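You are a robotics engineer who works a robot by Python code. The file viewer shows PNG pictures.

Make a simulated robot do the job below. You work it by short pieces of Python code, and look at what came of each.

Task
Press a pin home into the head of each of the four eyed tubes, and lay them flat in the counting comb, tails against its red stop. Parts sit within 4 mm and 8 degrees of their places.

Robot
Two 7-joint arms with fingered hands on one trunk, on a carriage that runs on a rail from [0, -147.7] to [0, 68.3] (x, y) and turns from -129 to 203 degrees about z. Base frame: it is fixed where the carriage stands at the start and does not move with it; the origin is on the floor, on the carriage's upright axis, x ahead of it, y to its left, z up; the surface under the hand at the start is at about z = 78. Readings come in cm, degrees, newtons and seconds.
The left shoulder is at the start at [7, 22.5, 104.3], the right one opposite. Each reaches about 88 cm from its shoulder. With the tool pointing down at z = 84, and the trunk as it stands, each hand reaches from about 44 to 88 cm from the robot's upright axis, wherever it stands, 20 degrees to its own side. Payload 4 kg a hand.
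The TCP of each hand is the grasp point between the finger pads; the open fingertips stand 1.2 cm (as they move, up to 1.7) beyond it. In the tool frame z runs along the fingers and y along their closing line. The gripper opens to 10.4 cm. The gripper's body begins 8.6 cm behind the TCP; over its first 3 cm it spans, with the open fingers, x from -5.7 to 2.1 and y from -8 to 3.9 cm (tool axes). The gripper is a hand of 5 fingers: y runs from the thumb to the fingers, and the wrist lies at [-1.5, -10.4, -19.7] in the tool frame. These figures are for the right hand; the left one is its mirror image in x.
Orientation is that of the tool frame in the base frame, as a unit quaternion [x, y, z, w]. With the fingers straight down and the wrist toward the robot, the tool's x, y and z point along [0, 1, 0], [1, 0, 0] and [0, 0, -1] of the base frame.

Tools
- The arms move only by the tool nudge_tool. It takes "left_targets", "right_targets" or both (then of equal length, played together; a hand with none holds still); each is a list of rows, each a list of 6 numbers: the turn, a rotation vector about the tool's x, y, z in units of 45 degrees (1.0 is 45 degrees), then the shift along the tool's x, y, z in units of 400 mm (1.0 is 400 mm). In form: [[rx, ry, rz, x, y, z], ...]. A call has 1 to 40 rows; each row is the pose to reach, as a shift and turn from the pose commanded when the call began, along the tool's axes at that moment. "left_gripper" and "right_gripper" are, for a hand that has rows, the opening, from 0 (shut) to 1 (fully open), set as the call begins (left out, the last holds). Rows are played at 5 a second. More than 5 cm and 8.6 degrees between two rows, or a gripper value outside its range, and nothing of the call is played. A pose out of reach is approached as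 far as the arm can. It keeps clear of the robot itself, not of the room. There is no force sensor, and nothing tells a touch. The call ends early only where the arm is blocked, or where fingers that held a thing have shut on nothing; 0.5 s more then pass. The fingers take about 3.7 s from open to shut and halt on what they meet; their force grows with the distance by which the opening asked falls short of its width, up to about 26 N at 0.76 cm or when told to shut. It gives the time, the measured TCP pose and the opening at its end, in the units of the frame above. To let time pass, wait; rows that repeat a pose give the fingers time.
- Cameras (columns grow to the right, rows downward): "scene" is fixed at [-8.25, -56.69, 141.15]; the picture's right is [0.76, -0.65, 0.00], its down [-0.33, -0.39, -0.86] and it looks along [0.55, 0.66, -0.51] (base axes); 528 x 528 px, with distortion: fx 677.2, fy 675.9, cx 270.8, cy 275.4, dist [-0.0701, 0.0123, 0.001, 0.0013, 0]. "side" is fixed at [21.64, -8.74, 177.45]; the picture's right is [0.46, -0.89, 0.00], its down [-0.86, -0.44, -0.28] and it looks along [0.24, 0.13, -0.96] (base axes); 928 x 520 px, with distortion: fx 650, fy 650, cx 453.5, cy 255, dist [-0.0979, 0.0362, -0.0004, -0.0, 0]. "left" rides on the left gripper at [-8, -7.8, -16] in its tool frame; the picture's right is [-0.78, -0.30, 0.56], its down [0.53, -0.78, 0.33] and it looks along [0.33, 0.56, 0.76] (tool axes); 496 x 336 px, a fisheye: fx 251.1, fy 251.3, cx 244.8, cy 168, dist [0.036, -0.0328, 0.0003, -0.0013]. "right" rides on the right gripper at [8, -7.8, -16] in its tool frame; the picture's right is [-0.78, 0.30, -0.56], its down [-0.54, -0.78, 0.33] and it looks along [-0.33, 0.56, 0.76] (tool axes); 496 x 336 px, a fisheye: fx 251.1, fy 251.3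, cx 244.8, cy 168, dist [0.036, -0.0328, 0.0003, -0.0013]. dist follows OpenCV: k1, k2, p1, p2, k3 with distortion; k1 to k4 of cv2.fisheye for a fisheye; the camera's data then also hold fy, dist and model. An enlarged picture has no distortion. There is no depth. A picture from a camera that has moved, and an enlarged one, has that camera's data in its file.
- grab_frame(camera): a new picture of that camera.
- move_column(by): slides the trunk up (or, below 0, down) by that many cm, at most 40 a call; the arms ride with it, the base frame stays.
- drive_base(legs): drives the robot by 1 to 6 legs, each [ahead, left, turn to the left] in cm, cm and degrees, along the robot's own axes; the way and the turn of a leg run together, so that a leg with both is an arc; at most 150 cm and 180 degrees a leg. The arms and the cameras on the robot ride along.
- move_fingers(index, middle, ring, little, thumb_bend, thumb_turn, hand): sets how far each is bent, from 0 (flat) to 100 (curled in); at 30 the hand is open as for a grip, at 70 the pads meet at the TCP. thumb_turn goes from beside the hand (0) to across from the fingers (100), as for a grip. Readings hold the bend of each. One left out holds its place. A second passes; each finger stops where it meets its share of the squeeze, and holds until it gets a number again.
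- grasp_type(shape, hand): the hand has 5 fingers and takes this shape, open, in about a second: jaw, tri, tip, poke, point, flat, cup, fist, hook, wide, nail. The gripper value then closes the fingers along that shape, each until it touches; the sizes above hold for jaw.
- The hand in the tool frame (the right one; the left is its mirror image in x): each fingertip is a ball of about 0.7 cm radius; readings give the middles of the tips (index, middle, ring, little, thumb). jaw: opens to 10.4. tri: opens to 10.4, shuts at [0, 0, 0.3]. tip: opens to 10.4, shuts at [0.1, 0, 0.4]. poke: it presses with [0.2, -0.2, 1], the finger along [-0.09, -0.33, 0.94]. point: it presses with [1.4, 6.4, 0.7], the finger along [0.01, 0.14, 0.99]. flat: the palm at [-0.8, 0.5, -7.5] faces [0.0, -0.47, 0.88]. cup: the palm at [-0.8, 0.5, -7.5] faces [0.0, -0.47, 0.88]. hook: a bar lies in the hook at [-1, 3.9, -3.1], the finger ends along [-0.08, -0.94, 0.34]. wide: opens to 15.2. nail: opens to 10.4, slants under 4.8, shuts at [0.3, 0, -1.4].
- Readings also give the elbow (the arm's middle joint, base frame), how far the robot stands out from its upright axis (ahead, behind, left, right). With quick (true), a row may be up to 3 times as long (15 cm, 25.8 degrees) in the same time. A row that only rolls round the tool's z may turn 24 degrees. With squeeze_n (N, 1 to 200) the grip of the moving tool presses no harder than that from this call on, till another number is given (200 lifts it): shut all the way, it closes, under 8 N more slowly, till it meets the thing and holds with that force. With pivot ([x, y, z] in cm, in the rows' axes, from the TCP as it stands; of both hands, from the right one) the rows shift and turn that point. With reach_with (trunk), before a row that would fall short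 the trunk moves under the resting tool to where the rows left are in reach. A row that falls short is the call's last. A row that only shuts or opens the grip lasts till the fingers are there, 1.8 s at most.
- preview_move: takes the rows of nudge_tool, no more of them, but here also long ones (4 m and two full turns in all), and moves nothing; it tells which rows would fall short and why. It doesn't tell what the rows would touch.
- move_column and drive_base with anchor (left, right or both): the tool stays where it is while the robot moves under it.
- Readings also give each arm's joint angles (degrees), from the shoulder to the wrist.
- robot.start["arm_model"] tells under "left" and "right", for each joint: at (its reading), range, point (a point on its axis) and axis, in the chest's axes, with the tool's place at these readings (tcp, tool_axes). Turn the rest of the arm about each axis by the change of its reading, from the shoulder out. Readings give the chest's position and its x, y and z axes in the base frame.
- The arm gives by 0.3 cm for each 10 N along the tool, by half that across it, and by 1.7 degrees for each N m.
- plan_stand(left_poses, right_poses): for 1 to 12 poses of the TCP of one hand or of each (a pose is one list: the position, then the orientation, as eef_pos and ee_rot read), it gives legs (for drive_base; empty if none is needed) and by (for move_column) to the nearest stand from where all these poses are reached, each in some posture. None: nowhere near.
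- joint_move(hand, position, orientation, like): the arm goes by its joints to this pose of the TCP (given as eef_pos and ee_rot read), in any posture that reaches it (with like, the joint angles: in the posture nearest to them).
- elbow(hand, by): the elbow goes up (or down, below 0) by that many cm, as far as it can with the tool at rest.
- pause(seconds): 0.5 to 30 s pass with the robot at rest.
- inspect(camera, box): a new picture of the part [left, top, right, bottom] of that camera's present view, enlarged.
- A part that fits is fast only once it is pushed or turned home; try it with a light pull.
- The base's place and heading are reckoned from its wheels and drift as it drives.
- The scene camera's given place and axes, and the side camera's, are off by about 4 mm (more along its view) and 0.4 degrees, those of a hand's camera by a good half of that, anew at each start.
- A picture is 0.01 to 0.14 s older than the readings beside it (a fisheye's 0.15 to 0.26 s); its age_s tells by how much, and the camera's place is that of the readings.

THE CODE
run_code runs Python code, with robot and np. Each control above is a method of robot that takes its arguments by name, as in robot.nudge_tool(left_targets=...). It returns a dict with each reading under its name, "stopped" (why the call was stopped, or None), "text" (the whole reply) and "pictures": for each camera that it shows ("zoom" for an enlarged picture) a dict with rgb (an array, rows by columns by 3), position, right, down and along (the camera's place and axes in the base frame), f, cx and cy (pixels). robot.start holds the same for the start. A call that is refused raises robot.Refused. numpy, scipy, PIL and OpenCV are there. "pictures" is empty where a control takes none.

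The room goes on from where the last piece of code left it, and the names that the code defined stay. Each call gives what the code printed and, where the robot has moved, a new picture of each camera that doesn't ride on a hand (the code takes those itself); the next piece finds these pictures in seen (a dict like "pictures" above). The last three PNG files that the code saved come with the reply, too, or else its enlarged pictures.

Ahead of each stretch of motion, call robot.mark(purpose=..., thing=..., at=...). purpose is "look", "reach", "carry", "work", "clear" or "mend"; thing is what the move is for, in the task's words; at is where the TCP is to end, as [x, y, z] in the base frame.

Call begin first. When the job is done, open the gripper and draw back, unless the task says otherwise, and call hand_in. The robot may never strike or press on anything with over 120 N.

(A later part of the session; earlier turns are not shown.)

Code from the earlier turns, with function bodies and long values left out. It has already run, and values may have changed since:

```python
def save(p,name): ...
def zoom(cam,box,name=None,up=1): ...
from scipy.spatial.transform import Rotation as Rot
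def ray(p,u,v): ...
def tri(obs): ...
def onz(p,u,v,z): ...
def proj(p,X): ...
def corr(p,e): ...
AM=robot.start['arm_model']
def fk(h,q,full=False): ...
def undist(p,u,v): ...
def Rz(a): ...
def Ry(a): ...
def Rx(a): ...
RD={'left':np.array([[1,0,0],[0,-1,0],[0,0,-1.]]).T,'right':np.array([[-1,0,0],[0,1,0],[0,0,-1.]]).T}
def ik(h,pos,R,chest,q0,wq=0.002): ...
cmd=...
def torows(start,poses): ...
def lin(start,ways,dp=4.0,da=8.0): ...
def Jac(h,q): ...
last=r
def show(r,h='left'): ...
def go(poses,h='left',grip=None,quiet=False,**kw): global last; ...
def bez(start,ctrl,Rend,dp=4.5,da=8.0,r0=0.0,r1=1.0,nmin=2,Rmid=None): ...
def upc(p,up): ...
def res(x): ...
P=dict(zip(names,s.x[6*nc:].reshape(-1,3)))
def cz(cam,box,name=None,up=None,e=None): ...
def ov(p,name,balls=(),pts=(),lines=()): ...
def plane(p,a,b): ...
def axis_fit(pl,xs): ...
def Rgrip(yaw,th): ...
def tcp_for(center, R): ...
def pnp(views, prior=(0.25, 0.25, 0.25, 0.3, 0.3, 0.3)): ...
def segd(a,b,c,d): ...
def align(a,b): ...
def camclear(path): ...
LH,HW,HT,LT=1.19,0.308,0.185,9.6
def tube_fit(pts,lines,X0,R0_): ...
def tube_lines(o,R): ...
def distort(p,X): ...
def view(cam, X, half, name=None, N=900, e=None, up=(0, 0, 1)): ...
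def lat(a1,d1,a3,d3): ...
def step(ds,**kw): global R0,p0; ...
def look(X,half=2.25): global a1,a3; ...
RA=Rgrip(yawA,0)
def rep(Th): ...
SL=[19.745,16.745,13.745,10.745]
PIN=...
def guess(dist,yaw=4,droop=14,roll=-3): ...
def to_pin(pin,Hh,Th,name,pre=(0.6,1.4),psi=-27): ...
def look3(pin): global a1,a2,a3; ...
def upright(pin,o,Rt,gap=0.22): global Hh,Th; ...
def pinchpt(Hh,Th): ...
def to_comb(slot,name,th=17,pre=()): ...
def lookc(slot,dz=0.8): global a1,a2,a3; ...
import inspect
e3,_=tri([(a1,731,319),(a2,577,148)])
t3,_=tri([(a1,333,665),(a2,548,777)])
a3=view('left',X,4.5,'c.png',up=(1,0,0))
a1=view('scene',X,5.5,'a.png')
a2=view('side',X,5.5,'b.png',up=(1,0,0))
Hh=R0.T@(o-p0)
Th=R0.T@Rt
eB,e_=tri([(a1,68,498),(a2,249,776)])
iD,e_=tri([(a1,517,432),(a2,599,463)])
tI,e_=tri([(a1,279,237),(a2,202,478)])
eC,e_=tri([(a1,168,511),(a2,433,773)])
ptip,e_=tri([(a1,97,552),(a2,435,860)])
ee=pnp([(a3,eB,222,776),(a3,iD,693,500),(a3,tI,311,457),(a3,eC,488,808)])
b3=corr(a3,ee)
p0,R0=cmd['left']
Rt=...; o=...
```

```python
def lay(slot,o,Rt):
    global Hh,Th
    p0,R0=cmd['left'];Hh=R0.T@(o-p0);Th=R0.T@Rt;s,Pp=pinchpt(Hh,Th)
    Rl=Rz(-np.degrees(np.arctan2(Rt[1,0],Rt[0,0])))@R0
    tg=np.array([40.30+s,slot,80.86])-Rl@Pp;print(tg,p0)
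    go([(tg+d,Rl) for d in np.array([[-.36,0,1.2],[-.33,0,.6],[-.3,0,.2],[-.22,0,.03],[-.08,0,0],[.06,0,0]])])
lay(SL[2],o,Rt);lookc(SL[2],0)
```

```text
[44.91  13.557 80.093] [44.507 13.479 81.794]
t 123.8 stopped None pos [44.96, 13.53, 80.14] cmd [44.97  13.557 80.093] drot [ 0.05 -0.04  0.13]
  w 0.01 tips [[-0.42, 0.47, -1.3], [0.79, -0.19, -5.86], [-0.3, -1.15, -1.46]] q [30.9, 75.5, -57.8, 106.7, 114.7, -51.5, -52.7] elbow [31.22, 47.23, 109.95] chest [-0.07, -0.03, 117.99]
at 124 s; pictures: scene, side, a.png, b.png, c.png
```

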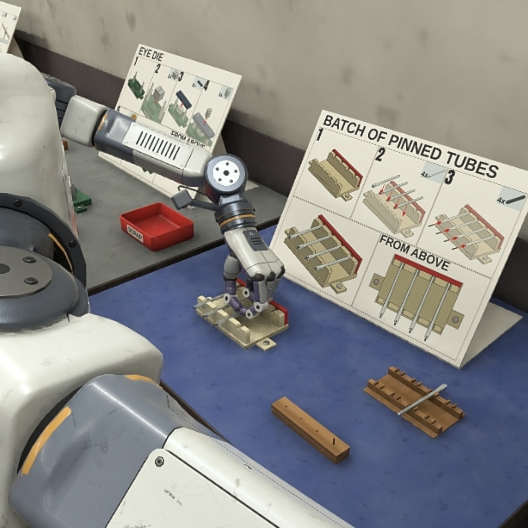

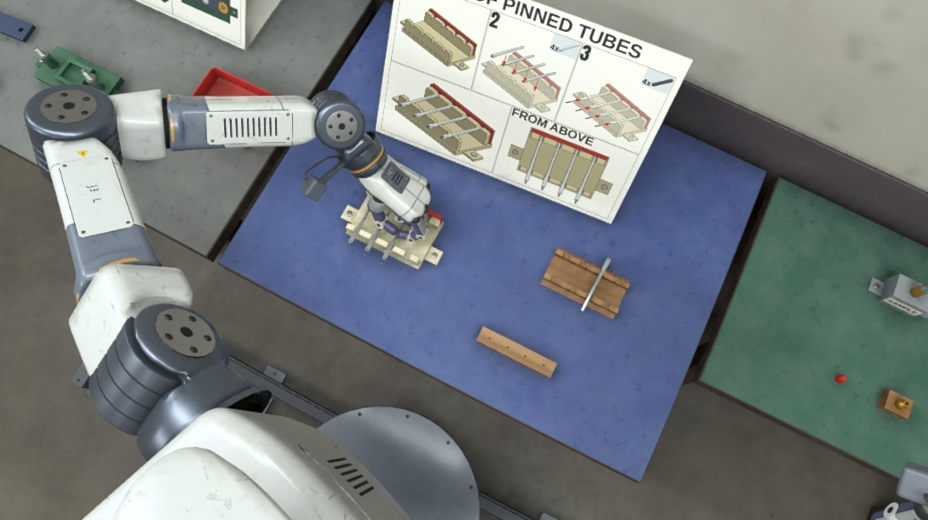

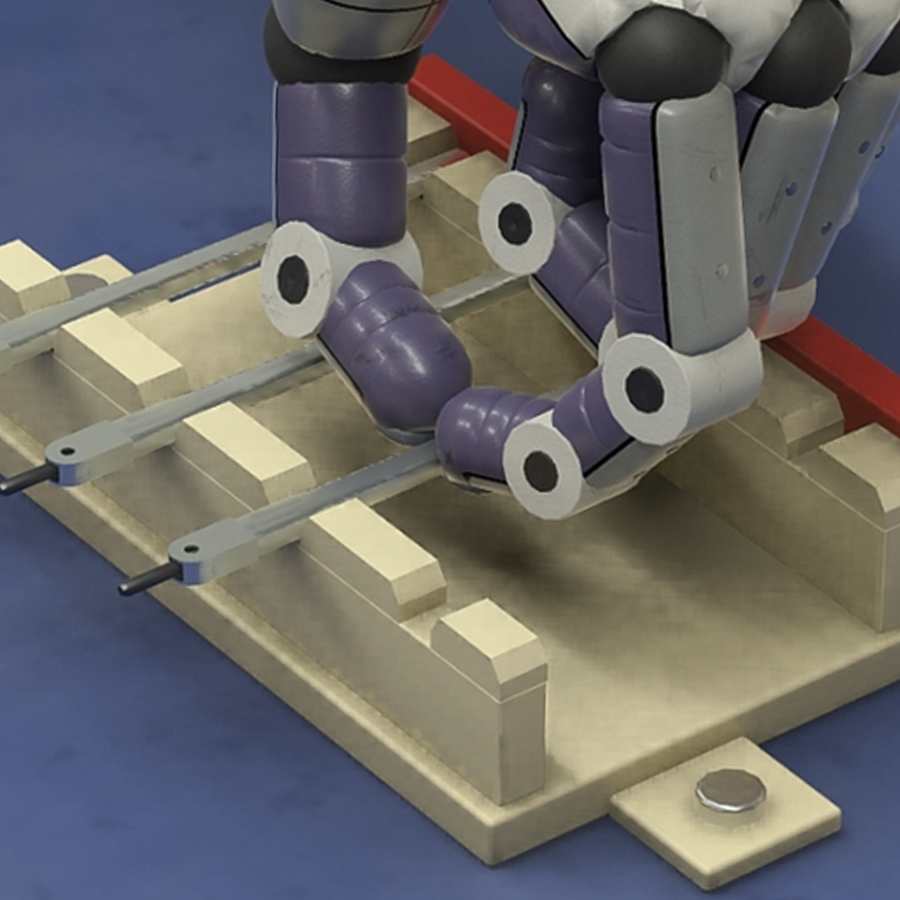

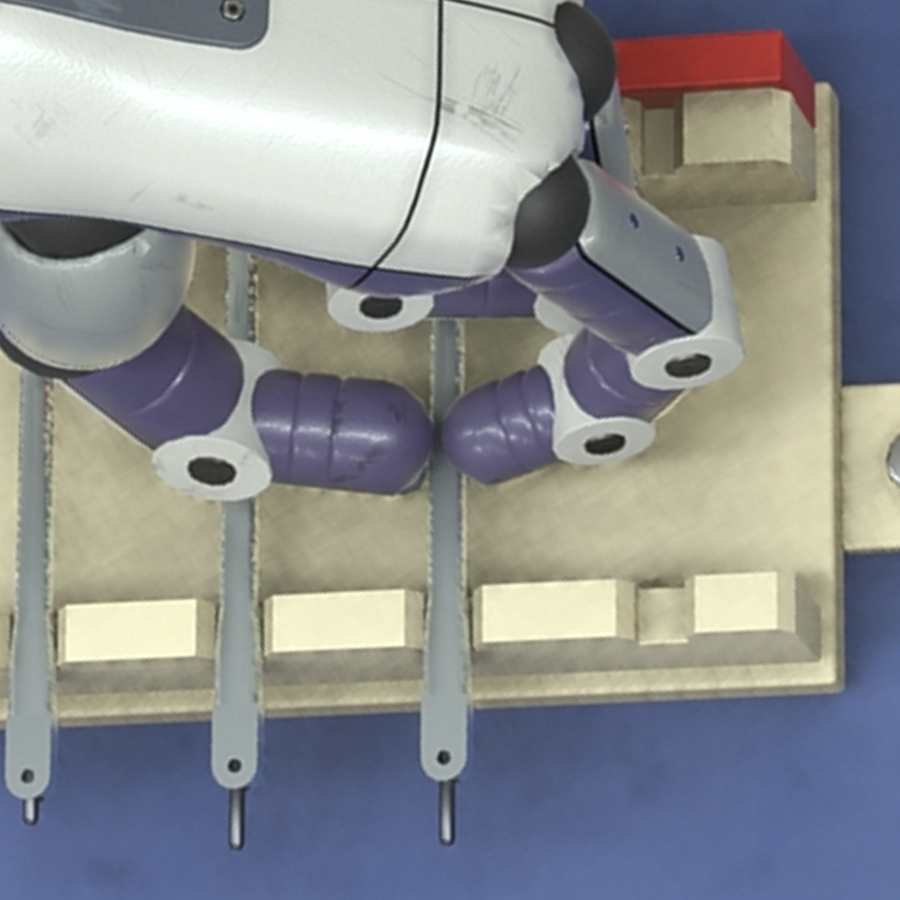

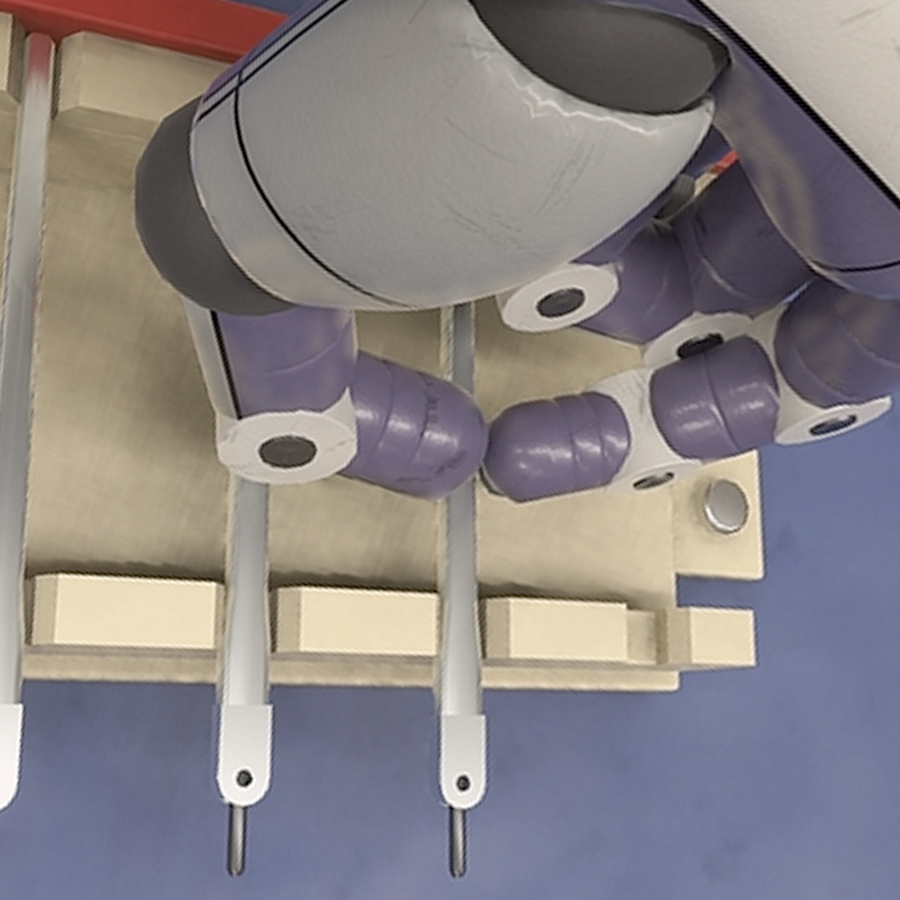

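```python
print(tri([(a1,191,549),(a2,443,758)]))
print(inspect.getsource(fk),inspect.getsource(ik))
print([ (j['range']) for j in AM['left']['joints']] if 'joints' in AM['left'] else AM['left'])
print(last['robot x, y, heading'],last['chest axes'],last['trunk travel left (down, up)'],last['stands out'])
dD=(t3-e3);dD[2]=0;dD/=np.linalg.norm(dD);yawD=np.degrees(np.arctan2(dD[1],dD[0]));cD=e3+dD*4.35;cD[2]=79.71;print(yawD,cD)
p0,R0=cmd['left']
for rx,ry in[(-5,5),(0,5),(5,5),(0,15),(0,-5),(-10,10)]:
    RDd=Rz(yawD)@Rx(rx)@Ry(ry)@RD['left'];tgt=cD+[0,0,0.48]-RDd@PIN
    Rm=lambda x:Rz(yawD*x)@Rot.from_rotvec(x*Rot.from_matrix(Rx(rx)@Ry(ry)@RD['left']@R0.T).as_rotvec()).as_matrix()@R0
    path=bez(cmd['left'],[p0+[0,0,4],p0+[0,0,4.5],tgt+[0,0,6],tgt],RDd,r0=.05,r1=.95,Rmid=Rm,da=12)
    print(rx,ry,len(path),robot.preview_move(left_targets=torows(cmd['left'],path))['text'])
```

```text
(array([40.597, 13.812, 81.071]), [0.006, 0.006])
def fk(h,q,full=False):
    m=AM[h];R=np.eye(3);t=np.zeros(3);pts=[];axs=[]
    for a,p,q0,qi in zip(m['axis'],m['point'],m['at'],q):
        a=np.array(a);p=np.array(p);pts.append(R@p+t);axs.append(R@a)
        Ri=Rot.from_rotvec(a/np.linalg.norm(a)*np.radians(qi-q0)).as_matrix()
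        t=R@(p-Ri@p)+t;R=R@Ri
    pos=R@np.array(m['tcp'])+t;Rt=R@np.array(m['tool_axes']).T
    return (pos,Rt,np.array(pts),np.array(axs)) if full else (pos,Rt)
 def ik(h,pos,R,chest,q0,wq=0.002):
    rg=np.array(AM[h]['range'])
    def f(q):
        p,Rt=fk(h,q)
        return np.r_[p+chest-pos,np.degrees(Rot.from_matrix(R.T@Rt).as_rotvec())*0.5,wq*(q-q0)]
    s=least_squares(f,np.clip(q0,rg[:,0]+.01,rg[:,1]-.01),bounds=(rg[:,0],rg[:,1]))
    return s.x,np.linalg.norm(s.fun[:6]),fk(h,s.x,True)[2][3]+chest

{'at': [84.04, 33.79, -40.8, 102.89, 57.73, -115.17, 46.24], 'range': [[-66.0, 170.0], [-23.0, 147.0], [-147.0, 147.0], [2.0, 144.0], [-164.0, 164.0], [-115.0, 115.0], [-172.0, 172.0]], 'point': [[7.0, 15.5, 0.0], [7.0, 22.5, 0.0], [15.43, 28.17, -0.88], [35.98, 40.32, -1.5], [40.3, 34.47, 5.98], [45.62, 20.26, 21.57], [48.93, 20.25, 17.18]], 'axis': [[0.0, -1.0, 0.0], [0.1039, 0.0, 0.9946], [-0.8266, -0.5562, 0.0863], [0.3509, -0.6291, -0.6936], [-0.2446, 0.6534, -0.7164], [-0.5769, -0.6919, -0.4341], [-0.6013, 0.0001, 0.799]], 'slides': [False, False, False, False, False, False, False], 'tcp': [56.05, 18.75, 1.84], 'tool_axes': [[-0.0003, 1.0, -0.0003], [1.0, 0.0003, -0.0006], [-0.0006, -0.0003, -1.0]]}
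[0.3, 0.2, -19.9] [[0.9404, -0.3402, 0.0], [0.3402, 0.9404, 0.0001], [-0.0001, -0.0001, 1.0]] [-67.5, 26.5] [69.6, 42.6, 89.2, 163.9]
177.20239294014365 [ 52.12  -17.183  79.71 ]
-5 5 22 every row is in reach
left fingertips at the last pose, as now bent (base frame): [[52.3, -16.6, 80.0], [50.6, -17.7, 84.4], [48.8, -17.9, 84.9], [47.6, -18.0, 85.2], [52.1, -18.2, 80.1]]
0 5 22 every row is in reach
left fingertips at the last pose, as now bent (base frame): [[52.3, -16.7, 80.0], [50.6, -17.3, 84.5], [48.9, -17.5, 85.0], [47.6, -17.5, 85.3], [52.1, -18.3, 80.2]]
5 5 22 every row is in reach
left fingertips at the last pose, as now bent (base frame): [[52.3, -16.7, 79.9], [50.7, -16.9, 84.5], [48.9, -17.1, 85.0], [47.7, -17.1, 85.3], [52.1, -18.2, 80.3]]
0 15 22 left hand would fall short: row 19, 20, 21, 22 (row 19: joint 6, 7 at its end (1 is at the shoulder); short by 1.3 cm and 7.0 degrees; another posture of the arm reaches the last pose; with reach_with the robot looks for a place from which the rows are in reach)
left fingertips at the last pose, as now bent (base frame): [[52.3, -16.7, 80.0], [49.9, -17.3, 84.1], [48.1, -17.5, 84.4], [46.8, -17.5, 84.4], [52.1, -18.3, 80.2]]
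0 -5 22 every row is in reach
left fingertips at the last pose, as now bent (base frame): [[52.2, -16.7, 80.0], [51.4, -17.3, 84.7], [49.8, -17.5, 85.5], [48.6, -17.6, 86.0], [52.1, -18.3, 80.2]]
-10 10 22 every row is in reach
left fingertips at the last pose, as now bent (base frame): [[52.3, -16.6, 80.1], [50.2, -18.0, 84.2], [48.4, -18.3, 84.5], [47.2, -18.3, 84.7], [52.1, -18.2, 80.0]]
at 124 s; pictures: scene, side
```

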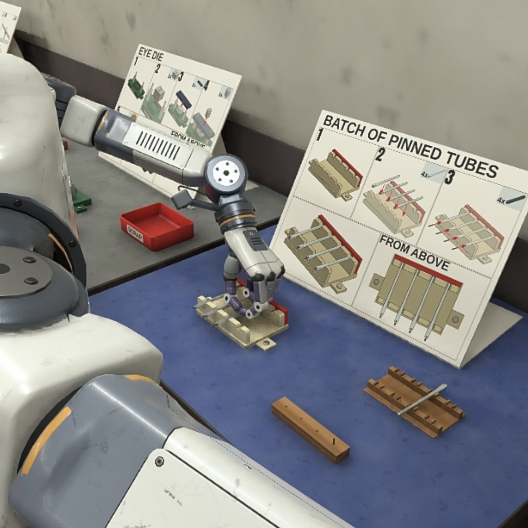

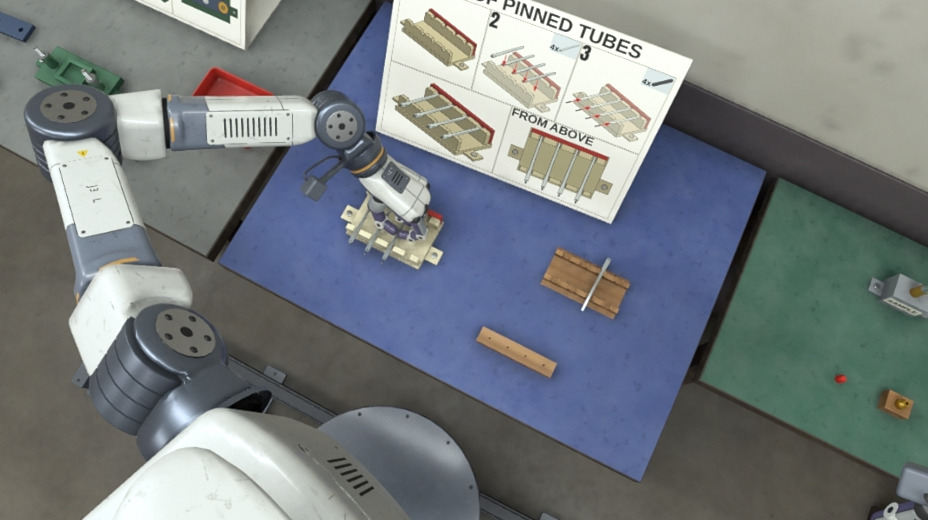

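```python
s1=cz('scene',[0,0,528,528],'a.png');s2=cz('side',[300,0,820,520],'b.png',up=1)
print(s1['rgb'].shape,s2['rgb'].shape)
CH=np.array(last['chest axes']).T;ch=np.array(last['chest position'])
def simq(path,q=None):
    q=np.array(last['left_joint angles']) if q is None else q;out=[]
    for p,R in path:
        q,e,el=ik('left',CH.T@(p-ch),CH.T@R,np.zeros(3),q);pts=fk('left',q,True)[2]@CH.T+ch
        out.append((q,e,pts))
    return out
for rx,ry in[(-5,5),(-3,0)]:
    RDd=Rz(yawD)@Rx(rx)@Ry(ry)@RD['left'];tgt=cD+[0,0,0.48]-RDd@PIN
    Rm=lambda x:Rz(yawD*x)@Rot.from_rotvec(x*Rot.from_matrix(Rx(rx)@Ry(ry)@RD['left']@R0.T).as_rotvec()).as_matrix()@R0
    path=bez(cmd['left'],[p0+[0,0,4],p0+[0,0,4.5],tgt+[0,0,6],tgt],RDd,r0=.05,r1=.95,Rmid=Rm,da=12)
    for (p,R),(q,e,pts) in zip(path,simq(path)):
        print(p.round(1),q.round(0),round(e,2),'el',pts[3].round(0),'wr',pts[5].round(0),'cam',(p+R@[-8.5,-8.6,-16.9]).round(0))
```

```text
(950, 950, 3) (518, 928, 3)
[45.  13.6 80.4] [ 31.  76. -58. 107. 115. -52. -53.] 0.0 el [ 31.  47. 110.] wr [51. 25. 98.] cam [41. 23. 99.]
[45.  13.5 80.8] [ 31.  76. -57. 107. 115. -52. -52.] 0.0 el [ 31.  47. 110.] wr [51. 25. 99.] cam [41. 23. 99.]
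[45.  13.5 81.3] [ 30.  79. -58. 110. 114. -46. -47.] 0.0 el [ 30.  48. 111.] wr [50. 26. 99.] cam [40. 22. 99.]
[45.  13.4 81.7] [ 29.  82. -59. 114. 112. -38. -40.] 0.0 el [ 29.  49. 113.] wr [ 48.  26. 100.] cam [ 39.  21. 100.]
[45.1 13.1 82.2] [ 28.  85. -60. 118. 104. -30. -27.] 0.0 el [ 29.  49. 114.] wr [ 46.  26. 100.] cam [ 38.  20. 100.]
[45.2 12.5 82.7] [ 27.  87. -60. 123.  87. -24.  -3.] 0.0 el [ 28.  50. 115.] wr [ 44.  26. 101.] cam [ 36.  18. 101.]
[45.4 11.7 83.1] [ 24.  87. -58. 128.  56. -24.  33.] 0.0 el [ 28.  50. 115.] wr [ 41.  24. 101.] cam [ 36.  15. 101.]
[45.7 10.4 83.4] [ 20.  84. -55. 133.  33. -33.  62.] 0.0 el [ 28.  49. 114.] wr [ 39.  22. 102.] cam [ 35.  12. 101.]
[46.1  8.7 83.6] [ 19.  78. -52. 136.  22. -48.  77.] 0.0 el [ 29.  48. 110.] wr [ 37.  18. 102.] cam [ 35.   8. 101.]
[46.6  6.6 83.8] [ 20.  67. -52. 138.  15. -67.  85.] 0.0 el [ 30.  46. 105.] wr [ 36.  14. 102.] cam [ 36.   4. 101.]
[47.1  4.  83.8] [ 23.  55. -53. 137.  10. -85.  90.] 0.0 el [32. 41. 99.] wr [ 35.   9. 102.] cam [ 37.  -1. 101.]
[47.8  1.1 83.8] [  27.   42.  -56.  132.    4. -101.   95.] 0.0 el [34. 35. 95.] wr [ 35.   3. 102.] cam [ 39.  -6. 101.]
[48.5 -2.  83.6] [  30.   30.  -57.  125.   -1. -113.   99.] 0.0 el [35. 28. 92.] wr [ 36.  -2. 102.] cam [ 42. -11. 101.]
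[49.2 -5.2 83.3] [  17.    6.  -40.  115.  -29. -115.   81.] 0.0 el [26. 17. 86.] wr [ 37.  -8. 102.] cam [ 44. -16. 101.]
[49.9 -8.2 82.9] [  17.   -7.  -35.  104.  -43. -115.   82.] 0.0 el [23. 10. 86.] wr [ 39. -14. 101.] cam [ 47. -20. 100.]
[ 50.5 -10.9  82.4] [  19.  -17.  -30.   92.  -52. -115.   87.] 0.0 el [22.  5. 88.] wr [ 40. -19. 101.] cam [ 50. -23.  99.]
[ 51.  -13.1  81.7] [  23.  -23.  -24.   81.  -56. -115.   96.] 0.51 el [22.  1. 90.] wr [ 43. -22. 100.] cam [ 53. -25.  99.]
[ 51.4 -14.8  81.1] [  27.  -23.  -23.   72.  -52. -115.  107.] 2.81 el [24.  0. 91.] wr [ 45. -24.  98.] cam [ 55. -26.  98.]
[ 51.7 -16.   80.4] [  33.  -23.  -22.   60.  -44. -115.  119.] 4.42 el [27. -1. 93.] wr [ 47. -25.  97.] cam [ 57. -27.  97.]
[ 51.8 -16.7  79.7] [  71.   -9.  -98.   50.   66. -115.  169.] 0.0 el [ 41.   1. 107.] wr [ 48. -29.  98.] cam [ 58. -27.  96.]
[ 51.9 -17.   79.1] [  71.  -10.  -98.   48.   65. -114.  168.] 0.0 el [ 41.   1. 107.] wr [ 48. -29.  98.] cam [ 58. -27.  96.]
[ 51.9 -17.1  78.7] [  71.  -10.  -98.   47.   65. -114.  168.] 0.0 el [ 41.   1. 107.] wr [ 48. -29.  97.] cam [ 58. -28.  95.]
[45.  13.6 80.4] [ 31.  76. -58. 107. 115. -52. -53.] 0.0 el [ 31.  47. 110.] wr [51. 25. 98.] cam [41. 23. 99.]
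[45.  13.5 80.8] [ 31.  76. -57. 107. 115. -52. -52.] 0.0 el [ 31.  47. 110.] wr [51. 25. 99.] cam [41. 23. 99.]
[45.  13.5 81.3] [ 30.  79. -58. 110. 114. -46. -47.] 0.0 el [ 30.  48. 111.] wr [50. 26. 99.] cam [40. 22. 99.]
[45.  13.4 81.7] [ 29.  82. -59. 114. 111. -38. -39.] 0.0 el [ 29.  49. 113.] wr [ 48.  26. 100.] cam [ 39.  21. 100.]
[45.1 13.1 82.2] [ 28.  85. -60. 119. 103. -30. -25.] 0.0 el [ 29.  49. 114.] wr [ 46.  26. 100.] cam [ 37.  20. 100.]
[45.2 12.5 82.7] [ 27.  87. -60. 124.  83. -24.  -0.] 0.0 el [ 28.  50. 115.] wr [ 44.  25. 101.] cam [ 36.  18. 101.]
[45.4 11.7 83.1] [ 24.  86. -58. 129.  54. -25.  35.] 0.0 el [ 28.  50. 115.] wr [ 41.  24. 101.] cam [ 35.  15. 101.]
[45.7 10.4 83.4] [ 21.  83. -54. 133.  33. -35.  61.] 0.0 el [ 28.  49. 113.] wr [ 39.  21. 102.] cam [ 35.  12. 101.]
[46.   8.7 83.6] [ 20.  76. -52. 137.  23. -52.  75.] 0.0 el [ 29.  48. 109.] wr [ 37.  18. 102.] cam [ 35.   8. 101.]
[46.5  6.6 83.8] [ 22.  66. -52. 138.  17. -71.  83.] 0.0 el [ 31.  45. 104.] wr [ 36.  13. 102.] cam [ 36.   3. 101.]
[47.1  4.  83.8] [ 25.  53. -54. 136.  11. -89.  88.] 0.0 el [33. 40. 99.] wr [ 36.   8. 103.] cam [ 38.  -2. 101.]
[47.8  1.  83.8] [  29.   41.  -56.  131.    6. -104.   93.] 0.0 el [34. 34. 95.] wr [ 36.   3. 103.] cam [ 40.  -7. 101.]
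[48.4 -2.1 83.6] [  41.   33.  -67.  123.   10. -115.  108.] 0.0 el [39. 28. 96.] wr [ 36.  -3. 102.] cam [ 42. -12. 101.]
[49.1 -5.2 83.3] [  65.   27.  -91.  113.   34. -115.  137.] 0.0 el [ 45.  22. 105.] wr [ 38.  -9. 102.] cam [ 45. -16. 100.]
[49.8 -8.2 82.9] [  71.   19.  -96.  102.   46. -115.  149.] 0.0 el [ 46.  17. 107.] wr [ 40. -14. 102.] cam [ 48. -20. 100.]
[ 50.4 -10.9  82.4] [  73.   11.  -98.   90.   54. -115.  155.] 0.0 el [ 46.  12. 108.] wr [ 42. -19. 101.] cam [ 51. -23.  99.]
[ 50.9 -13.2  81.8] [  73.    5.  -98.   78.   60. -115.  160.] 0.0 el [ 45.   9. 108.] wr [ 44. -23. 101.] cam [ 54. -25.  99.]
[ 51.3 -14.9  81.1] [  73.   -0.  -97.   67.   64. -115.  162.] 0.0 el [ 44.   6. 108.] wr [ 46. -25. 100.] cam [ 56. -26.  98.]
[ 51.6 -16.1  80.4] [  72.   -5.  -96.   57.   66. -115.  164.] 0.0 el [ 43.   3. 107.] wr [ 48. -27. 100.] cam [ 58. -27.  97.]
[ 51.7 -16.8  79.8] [  71.   -8.  -95.   49.   67. -115.  165.] 0.0 el [ 42.   2. 107.] wr [ 50. -28.  99.] cam [ 60. -27.  96.]
[ 51.8 -17.1  79.2] [  71.   -9.  -95.   46.   67. -114.  164.] 0.0 el [ 41.   1. 107.] wr [ 50. -28.  98.] cam [ 60. -27.  96.]
[ 51.8 -17.1  78.7] [  70.   -9.  -96.   45.   67. -113.  163.] 0.0 el [ 41.   1. 107.] wr [ 50. -29.  98.] cam [ 60. -27.  95.]
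at 124 s; pictures: a.png, b.png
```

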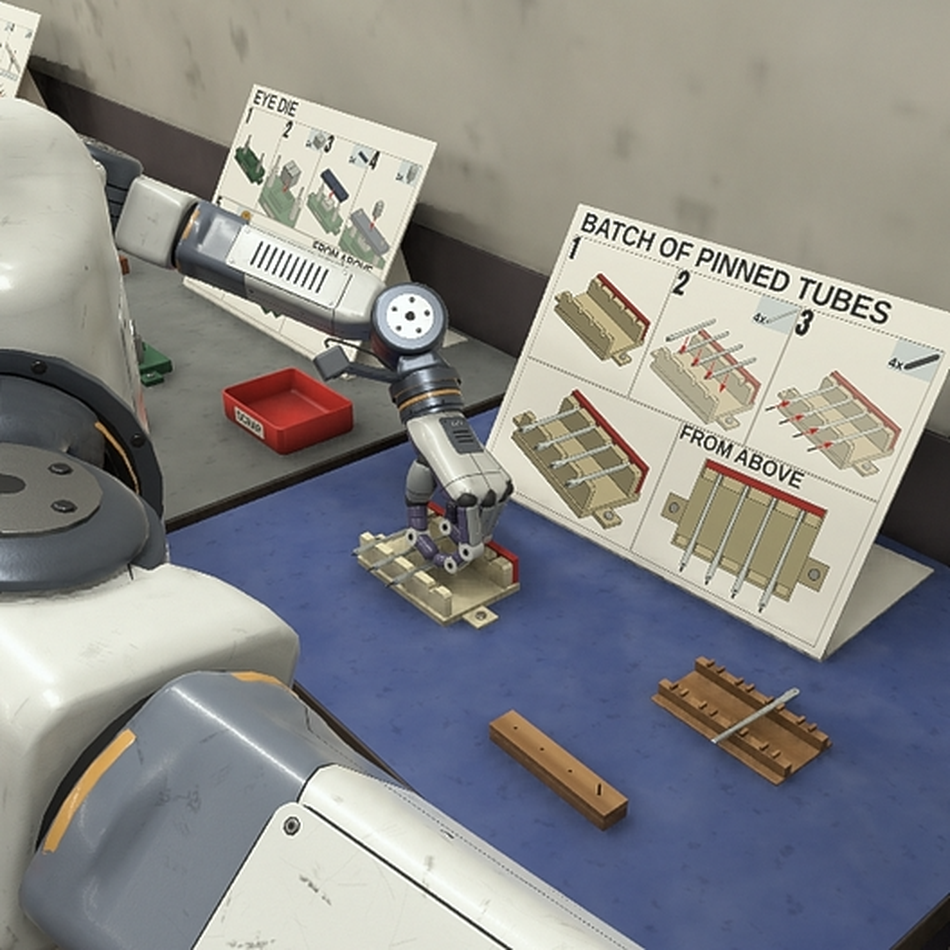

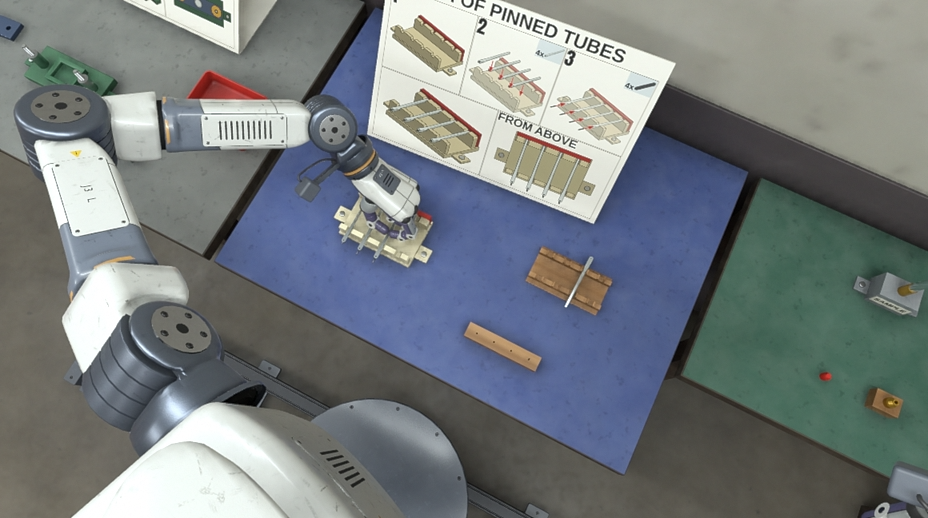

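```python
print(np.degrees(Rot.from_matrix(RA@RD['left'].T).as_euler('ZYX')))
def revpath(rx,ry,tilt,start,hov=1.75):
    p0,R0=start
    RDd=Rz(yawD)@Rx(rx)@Ry(ry)@RD['left'];tgt=cD+[0,0,hov]-RDd@PIN
    def Rm(x):
        return Rz(yawD*x)@Rot.from_rotvec(x*Rot.from_matrix(Rx(rx)@Ry(ry)@RD['left']@R0.T).as_rotvec()).as_matrix()@R0
    ax=np.array([-0.75,-0.66,0])
    Rm2=lambda x:Rot.from_rotvec(ax*np.radians(tilt)*np.sin(np.pi*x**1.7)).as_matrix()@Rm(x)
    return bez(start,[p0+[0,0,5],p0+[0,0,5],tgt+[0,0,5.5],tgt],RDd,r0=.12,r1=.97,Rmid=Rm2,da=8.3),RDd,tgt
for rx,ry in[(0,3),(2,3)]:
    path,RDd,tgt=revpath(rx,ry,14,cmd['left'])
    print(len(path))
    full=path+[(tgt-[0,0,1.4],RDd)]
    for (p,R),(q,e,pts) in list(zip(full,simq(full)))[::-2][::-1]:
        print(p.round(1),q.round(0),round(e,2),'el',pts[3].round(0),'wr',pts[5].round(0),'cam',(p+R@[-8.5,-8.6,-16.9]).round(0))
    print(robot.preview_move(left_targets=torows(cmd['left'],full))['text'])
```

```text
[36.6  0.   0. ]
33
[45.  13.6 80.6] [ 31.  76. -58. 107. 115. -52. -52.] 0.0 el [ 31.  47. 110.] wr [51. 25. 99.] cam [41. 23. 99.]
[45.  13.5 81.3] [ 32.  76. -57. 108. 115. -52. -52.] 0.0 el [ 31.  47. 110.] wr [51. 25. 99.] cam [ 41.  23. 100.]
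[45.  13.4 82.1] [ 32.  77. -57. 109. 115. -53. -51.] 0.0 el [ 31.  47. 111.] wr [ 51.  25. 100.] cam [ 41.  23. 100.]
[45.1 12.9 82.8] [ 30.  82. -58. 115. 111. -40. -39.] 0.0 el [ 30.  49. 113.] wr [ 48.  26. 101.] cam [ 39.  21. 101.]
[45.3 12.  83.5] [ 29.  86. -60. 122.  96. -27. -15.] 0.0 el [ 28.  49. 115.] wr [ 45.  25. 101.] cam [ 37.  19. 101.]
[45.7 10.4 84. ] [ 24.  86. -58. 129.  53. -23.  36.] 0.0 el [ 28.  50. 115.] wr [ 41.  24. 102.] cam [ 35.  15. 101.]
[46.2  8.  84.4] [ 16.  80. -51. 135.  20. -37.  74.] 0.0 el [ 29.  49. 111.] wr [ 38.  20. 101.] cam [ 35.  10. 102.]
[46.9  4.8 84.5] [ 15.  67. -49. 138.   8. -60.  87.] 0.0 el [ 29.  46. 104.] wr [ 35.  15. 101.] cam [ 35.   4. 102.]
[47.8  1.  84.5] [ 17.  50. -50. 136.  -1. -82.  94.] 0.0 el [30. 39. 96.] wr [ 34.   8. 101.] cam [ 37.  -2. 102.]
[48.7 -3.2 84.3] [  21.   33.  -52.  129.   -8. -100.  100.] 0.0 el [31. 31. 91.] wr [ 34.   1. 101.] cam [ 39.  -9. 102.]
[49.6 -7.3 83.9] [  25.   18.  -52.  118.  -13. -112.  106.] 0.0 el [31. 22. 89.] wr [ 36.  -7. 101.] cam [ 43. -14. 102.]
[ 50.5 -11.   83.3] [  21.   -2.  -40.  105.  -31. -115.  100.] 0.0 el [26. 12. 87.] wr [ 38. -14. 102.] cam [ 47. -19. 102.]
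[ 51.1 -13.9  82.5] [  22.  -18.  -29.   90.  -45. -115.  100.] 0.0 el [23.  3. 89.] wr [ 41. -19. 102.] cam [ 51. -23. 101.]
[ 51.5 -15.8  81.7] [  27.  -23.  -23.   76.  -46. -115.  109.] 1.99 el [24.  0. 91.] wr [ 45. -23. 100.] cam [ 55. -25. 100.]
[ 51.8 -16.8  80.9] [  36.  -23.  -21.   59.  -38. -115.  122.] 4.51 el [28. -1. 94.] wr [ 49. -25.  98.] cam [ 58. -26.  99.]
[ 51.9 -17.2  80.2] [  70.   -5.  -92.   54.   64. -115.  168.] 0.0 el [ 42.   3. 107.] wr [ 49. -27. 100.] cam [ 59. -26.  98.]
[ 51.9 -17.2  78.6] [  69.   -6.  -93.   52.   63. -113.  168.] 0.0 el [ 42.   3. 106.] wr [ 49. -28.  98.] cam [ 59. -26.  96.]
every row is in reach
left fingertips at the last pose, as now bent (base frame): [[52.2, -16.7, 79.8], [50.8, -17.3, 84.4], [49.0, -17.5, 85.0], [47.8, -17.6, 85.3], [52.1, -18.3, 80.0]]
33
[45.  13.6 80.6] [ 31.  76. -58. 107. 115. -52. -52.] 0.0 el [ 31.  47. 110.] wr [51. 25. 99.] cam [41. 23. 99.]
[45.  13.5 81.3] [ 32.  76. -57. 108. 115. -52. -52.] 0.0 el [ 31.  47. 110.] wr [51. 25. 99.] cam [ 41.  23. 100.]
[45.  13.4 82.1] [ 32.  77. -57. 109. 115. -53. -51.] 0.0 el [ 31.  47. 111.] wr [ 51.  25. 100.] cam [ 41.  23. 100.]
[45.1 12.9 82.8] [ 31.  82. -58. 115. 111. -40. -38.] 0.0 el [ 30.  49. 113.] wr [ 48.  26. 101.] cam [ 39.  21. 101.]
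[45.3 12.  83.5] [ 29.  86. -60. 122.  95. -28. -14.] 0.0 el [ 28.  49. 115.] wr [ 45.  25. 101.] cam [ 37.  18. 101.]
[45.7 10.4 84. ] [ 24.  86. -58. 129.  54. -24.  35.] 0.0 el [ 28.  50. 115.] wr [ 41.  23. 102.] cam [ 35.  15. 102.]
[46.2  8.  84.4] [ 17.  80. -51. 135.  22. -38.  73.] 0.0 el [ 29.  49. 111.] wr [ 38.  20. 102.] cam [ 35.  10. 102.]
[46.9  4.8 84.5] [ 16.  67. -49. 138.  10. -60.  87.] 0.0 el [ 30.  46. 104.] wr [ 36.  15. 101.] cam [ 35.   4. 102.]
[47.8  1.  84.5] [ 18.  50. -50. 136.   1. -82.  94.] 0.0 el [31. 39. 96.] wr [ 34.   8. 101.] cam [ 37.  -2. 102.]
[48.7 -3.2 84.3] [ 22.  33. -52. 129.  -6. -99. 100.] 0.0 el [31. 31. 91.] wr [ 35.   1. 101.] cam [ 40.  -8. 102.]
[49.6 -7.3 83.9] [  26.   19.  -52.  118.  -11. -112.  107.] 0.0 el [32. 23. 89.] wr [ 36.  -7. 102.] cam [ 43. -14. 103.]
[ 50.5 -11.   83.3] [  21.   -1.  -40.  105.  -29. -115.  100.] 0.0 el [26. 12. 87.] wr [ 38. -13. 102.] cam [ 48. -19. 102.]
[ 51.1 -13.9  82.5] [  22.  -17.  -29.   91.  -43. -115.  100.] 0.0 el [23.  4. 89.] wr [ 42. -19. 102.] cam [ 52. -22. 102.]
[ 51.5 -15.9  81.7] [  27.  -23.  -22.   77.  -45. -115.  109.] 1.76 el [24.  0. 91.] wr [ 45. -22. 101.] cam [ 55. -24. 100.]
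[ 51.8 -16.9  80.9] [  35.  -23.  -20.   62.  -38. -115.  121.] 4.21 el [28. -1. 94.] wr [ 49. -25.  99.] cam [ 58. -25.  99.]
[ 51.9 -17.2  80.2] [  69.   -4.  -89.   57.   62. -115.  169.] 0.0 el [ 42.   4. 106.] wr [ 49. -27. 100.] cam [ 59. -26.  98.]
[ 51.9 -17.3  78.6] [  68.   -5.  -90.   54.   61. -113.  168.] 0.0 el [ 42.   4. 105.] wr [ 49. -27.  99.] cam [ 59. -26.  96.]
every row is in reach
left fingertips at the last pose, as now bent (base frame): [[52.3, -16.7, 79.8], [50.8, -17.1, 84.4], [49.1, -17.3, 85.0], [47.8, -17.4, 85.3], [52.1, -18.3, 80.1]]
at 124 s; pictures: scene, side
```

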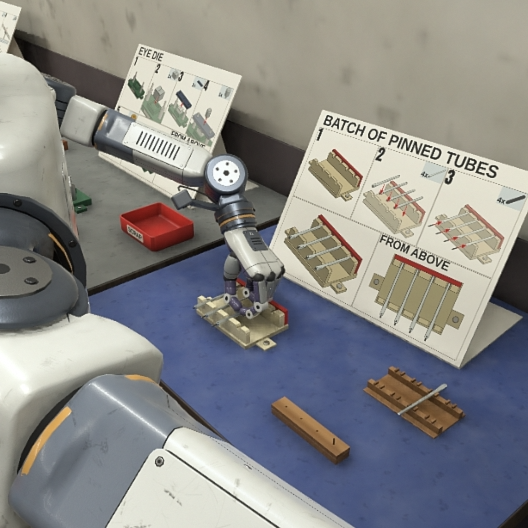

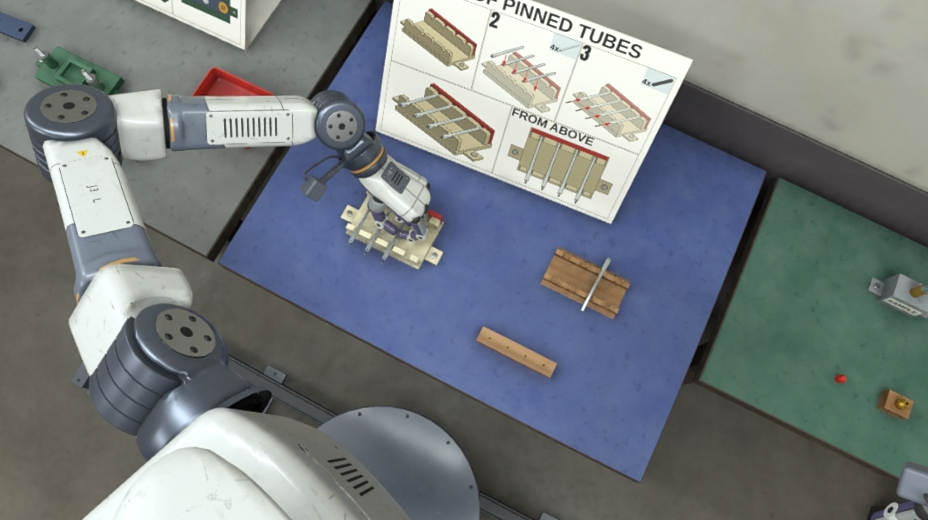

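```python
p0,R0=cmd['left']
path,RDd,tgt=revpath(0,1,12,(p0+[0,0,0.04],R0),hov=1.9)
pv=robot.preview_move(left_targets=torows(cmd['left'],path+[(tgt-[0,0,1.6],RDd)]));print(len(path),pv['text'])
if 'every row is in reach' in pv['text']:
    robot.mark(purpose='clear',thing='eyed tube in the counting comb',at=list(map(float,p0+[0,0,3])))
    go([(p0+[0,0,0.04],R0)],grip=0.14)
    robot.mark(purpose='reach',thing='fourth eyed tube',at=list(map(float,tgt-[0,0,1.42])))
    r=go(path);robot.pause(seconds=0.5)
    X=cD+[0,0,1.0]
    a1=view('scene',X,4.5,'a.png');a2=view('side',X,4.5,'b.png',up=(1,0,0));a3=view('left',X,4.5,'c.png',up=(-1,0,0))
```

```text
33 every row is in reach
left fingertips at the last pose, as now bent (base frame): [[52.3, -16.7, 79.8], [50.9, -17.3, 84.4], [49.2, -17.5, 85.0], [48.0, -17.6, 85.4], [52.1, -18.3, 80.0]]
t 125.1 stopped None pos [44.96, 13.55, 80.15] cmd [44.97  13.557 80.133] drot [ 0.05 -0.04  0.13]
  w 1.56 tips [[-0.24, 1.47, -1.36], [0.83, -0.37, -4.79], [-0.3, -1.6, -1.52]] q [30.9, 75.5, -57.8, 106.7, 114.7, -51.5, -52.7] elbow [30.85, 47.26, 109.83] chest [-0.06, -0.02, 117.99]
t 132.6 stopped None pos [51.68, -17.37, 80.08] cmd [ 51.814 -17.218  80.124] drot [0.14 0.08 0.05]
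  w 1.56 tips [[-0.24, 1.47, -1.36], [0.9, -0.36, -4.73], [-0.36, -1.49, -1.55]] q [70.4, -6.0, -91.6, 52.2, 64.9, -114.5, 166.4] elbow [42.08, 2.43, 106.58] chest [-0.06, -0.01, 117.99]
at 133 s; pictures: scene, side, a.png, b.png, c.png
```

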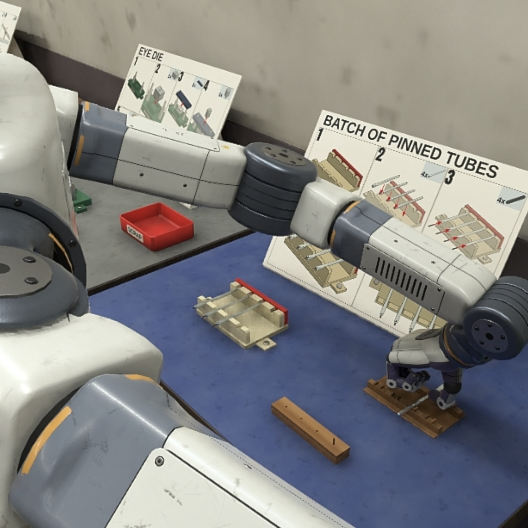

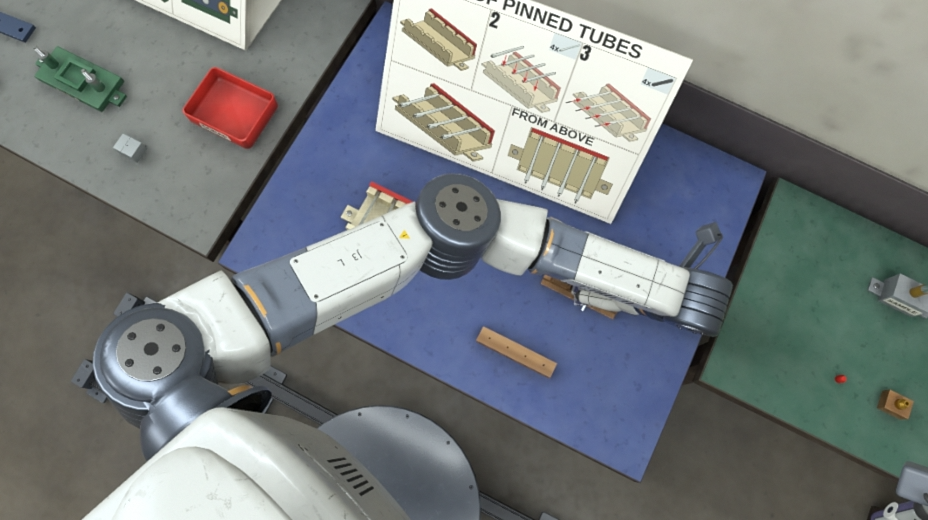

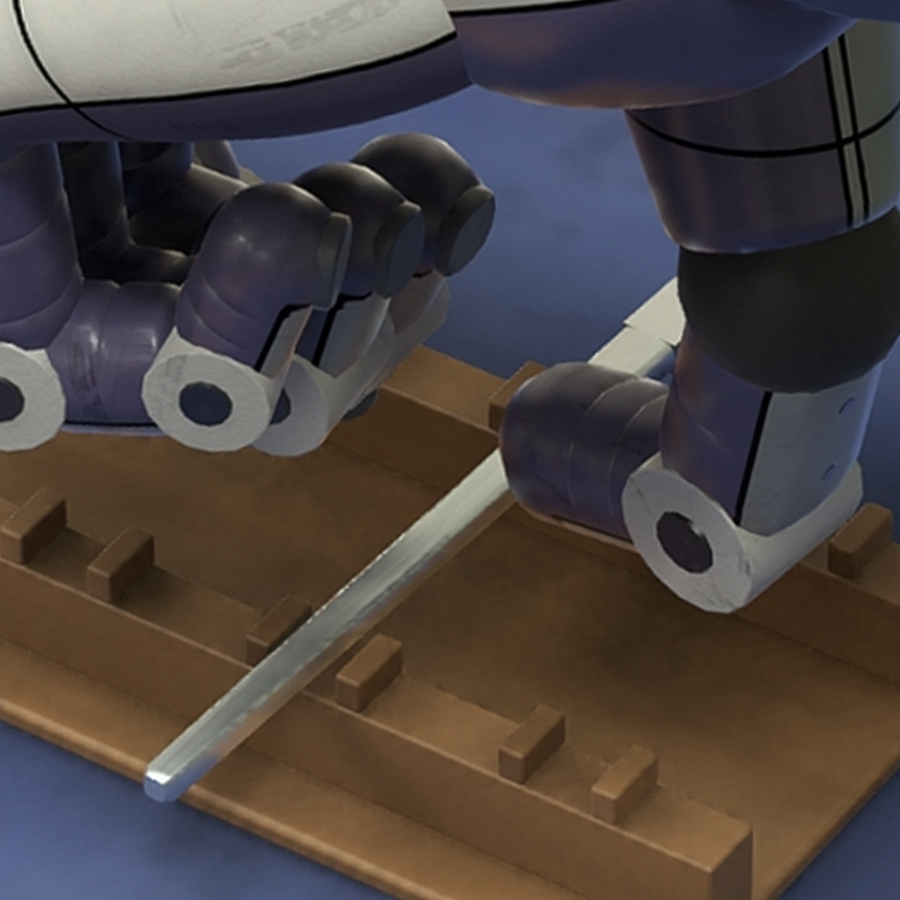

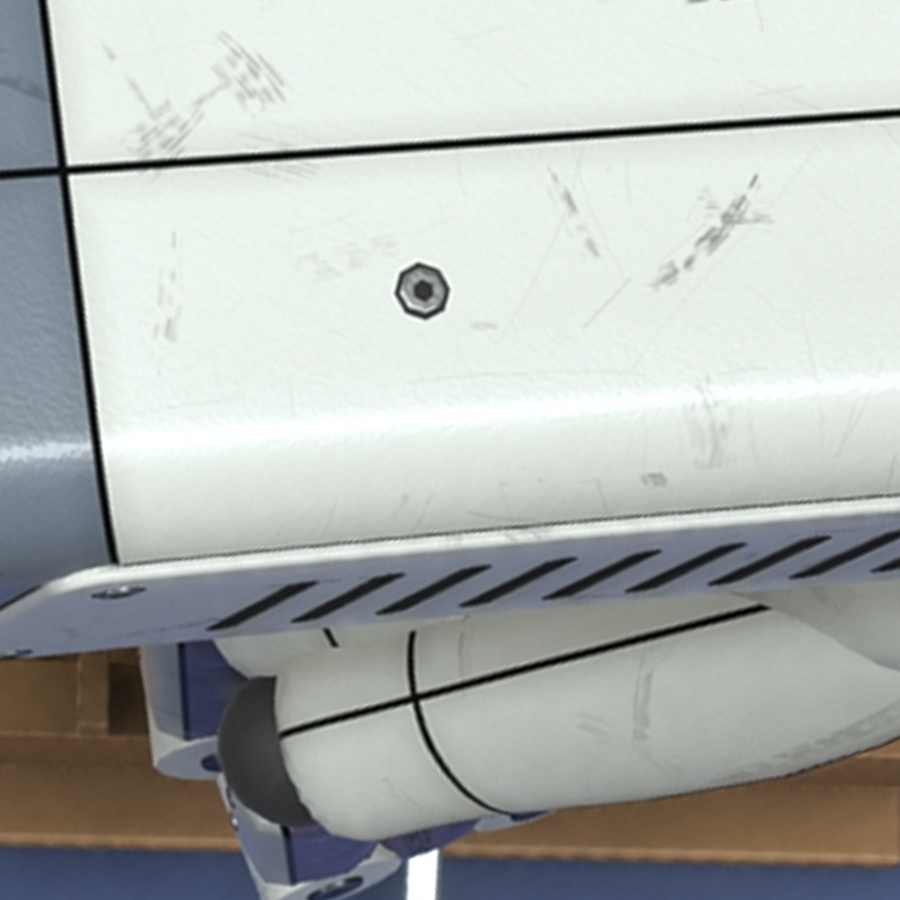

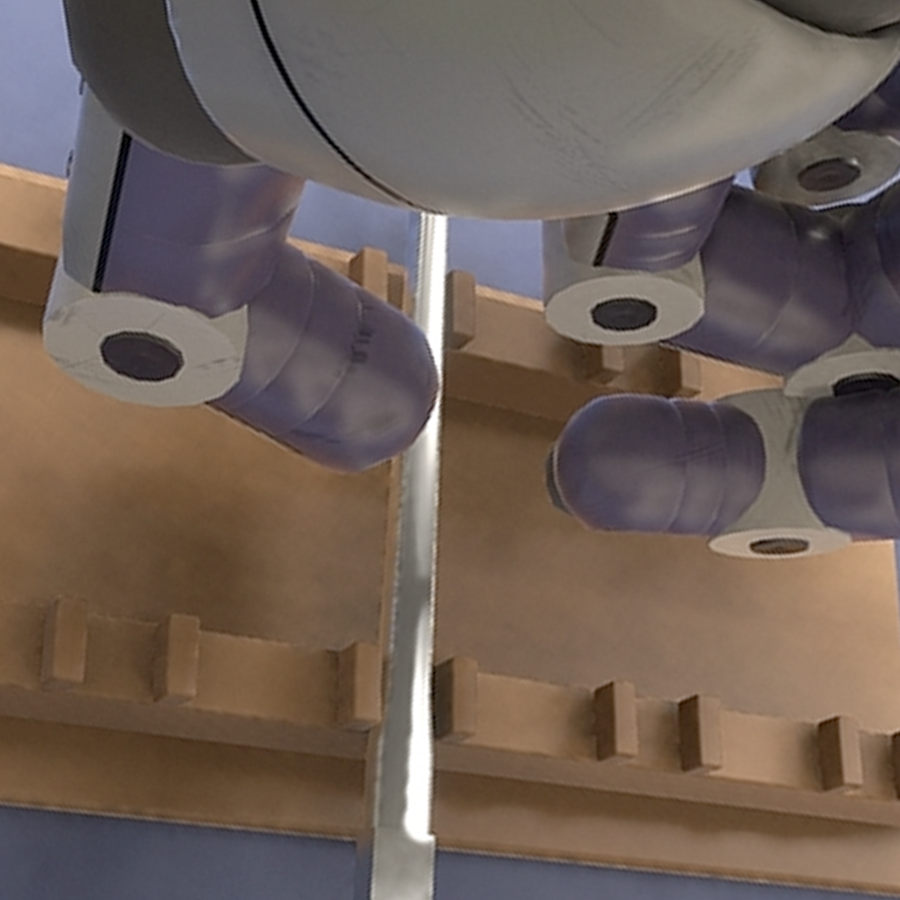

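```python
v1=view('scene',[52,-15.6,79.7],6.3);v2=view('side',[52,-15.6,79.7],6.3,up=(1,0,0))
far=[tri([(v1,*a),(v2,*b)]) for a,b in zip([(257,237),(317,263),(427,309),(489,336),(602,385),(665,413),(781,463),(846,492)],[(103,290),(179,292),(316,295),(392,296),(528,299),(604,301),(740,304),(816,307)])]
near=[tri([(v1,*a),(v2,*b)]) for a,b in zip([(75,395),(136,423),(247,473),(311,501),(425,552),(490,581),(607,635),(674,665)],[(97,590),(175,591),(313,594),(391,596),(528,599),(606,601),(743,604),(820,605)])]
print(far,near)
obs=[(a3,far[7-i][0],*uv) for i,uv in enumerate([(70,638),(183,655),(365,683),(462,695),(622,718),(707,731),(846,752)])]+[(a3,near[4][0],462,305)]
ee=pnp(obs);b3=corr(a3,ee)
bt,e1=tri([(a1,579,443),(b3,353,385)]);print(bt,e1)
p0,R0=cmd['left'];print(p0+R0@[-0.3,-1.52,-1.5],p0+R0@[-0.26,1.5,-1.33])
bi=onz(b3,626,463,bt[2]-0.11);print(bi,(bi+bt)/2,cD)
ov(a1,'a.png',balls=[(bt,.8),(bi,.69)]);ov(b3,'c.png',balls=[(bt,.8),(bi,.69)],pts=[f[0] for f in far+near],lines=[(e3-[0,0,.185],t3-[0,0,.14])])
```

```text
[(array([ 54.182, -10.71 ,  79.891]), [0.0, 0.0]), (array([ 54.178, -11.776,  79.891]), [0.002, 0.002]), (array([ 54.174, -13.702,  79.919]), [0.006, 0.006]), (array([ 54.186, -14.77 ,  79.907]), [0.003, 0.003]), (array([ 54.194, -16.69 ,  79.893]), [0.006, 0.006]), (array([ 54.187, -17.761,  79.891]), [0.001, 0.001]), (array([ 54.188, -19.687,  79.891]), [0.001, 0.001]), (array([ 54.168, -20.765,  79.894]), [0.002, 0.002])] [(array([ 49.806, -10.691,  79.895]), [0.005, 0.005]), (array([ 49.809, -11.766,  79.89 ]), [0.003, 0.003]), (array([ 49.808, -13.682,  79.89 ]), [0.0, 0.0]), (array([ 49.802, -14.769,  79.905]), [0.007, 0.007]), (array([ 49.801, -16.68 ,  79.908]), [0.012, 0.012]), (array([ 49.789, -17.766,  79.926]), [0.012, 0.012]), (array([ 49.789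, -19.681,  79.906]), [0.009, 0.009]), (array([ 49.795, -20.758,  79.905]), [0.008, 0.008])]
pnp [-0.088 -0.162 -0.022  0.116  0.026 -0.084] res 0.97
[ 51.936 -18.824  81.685] [0.001, 0.001]
[ 52.013 -18.749  81.629] [ 52.124 -15.731  81.459]
[ 52.073 -15.742  81.575] [ 52.004 -17.283  81.63 ] [ 52.12  -17.183  79.71 ]
at 133 s; pictures: a.png, c.png
```

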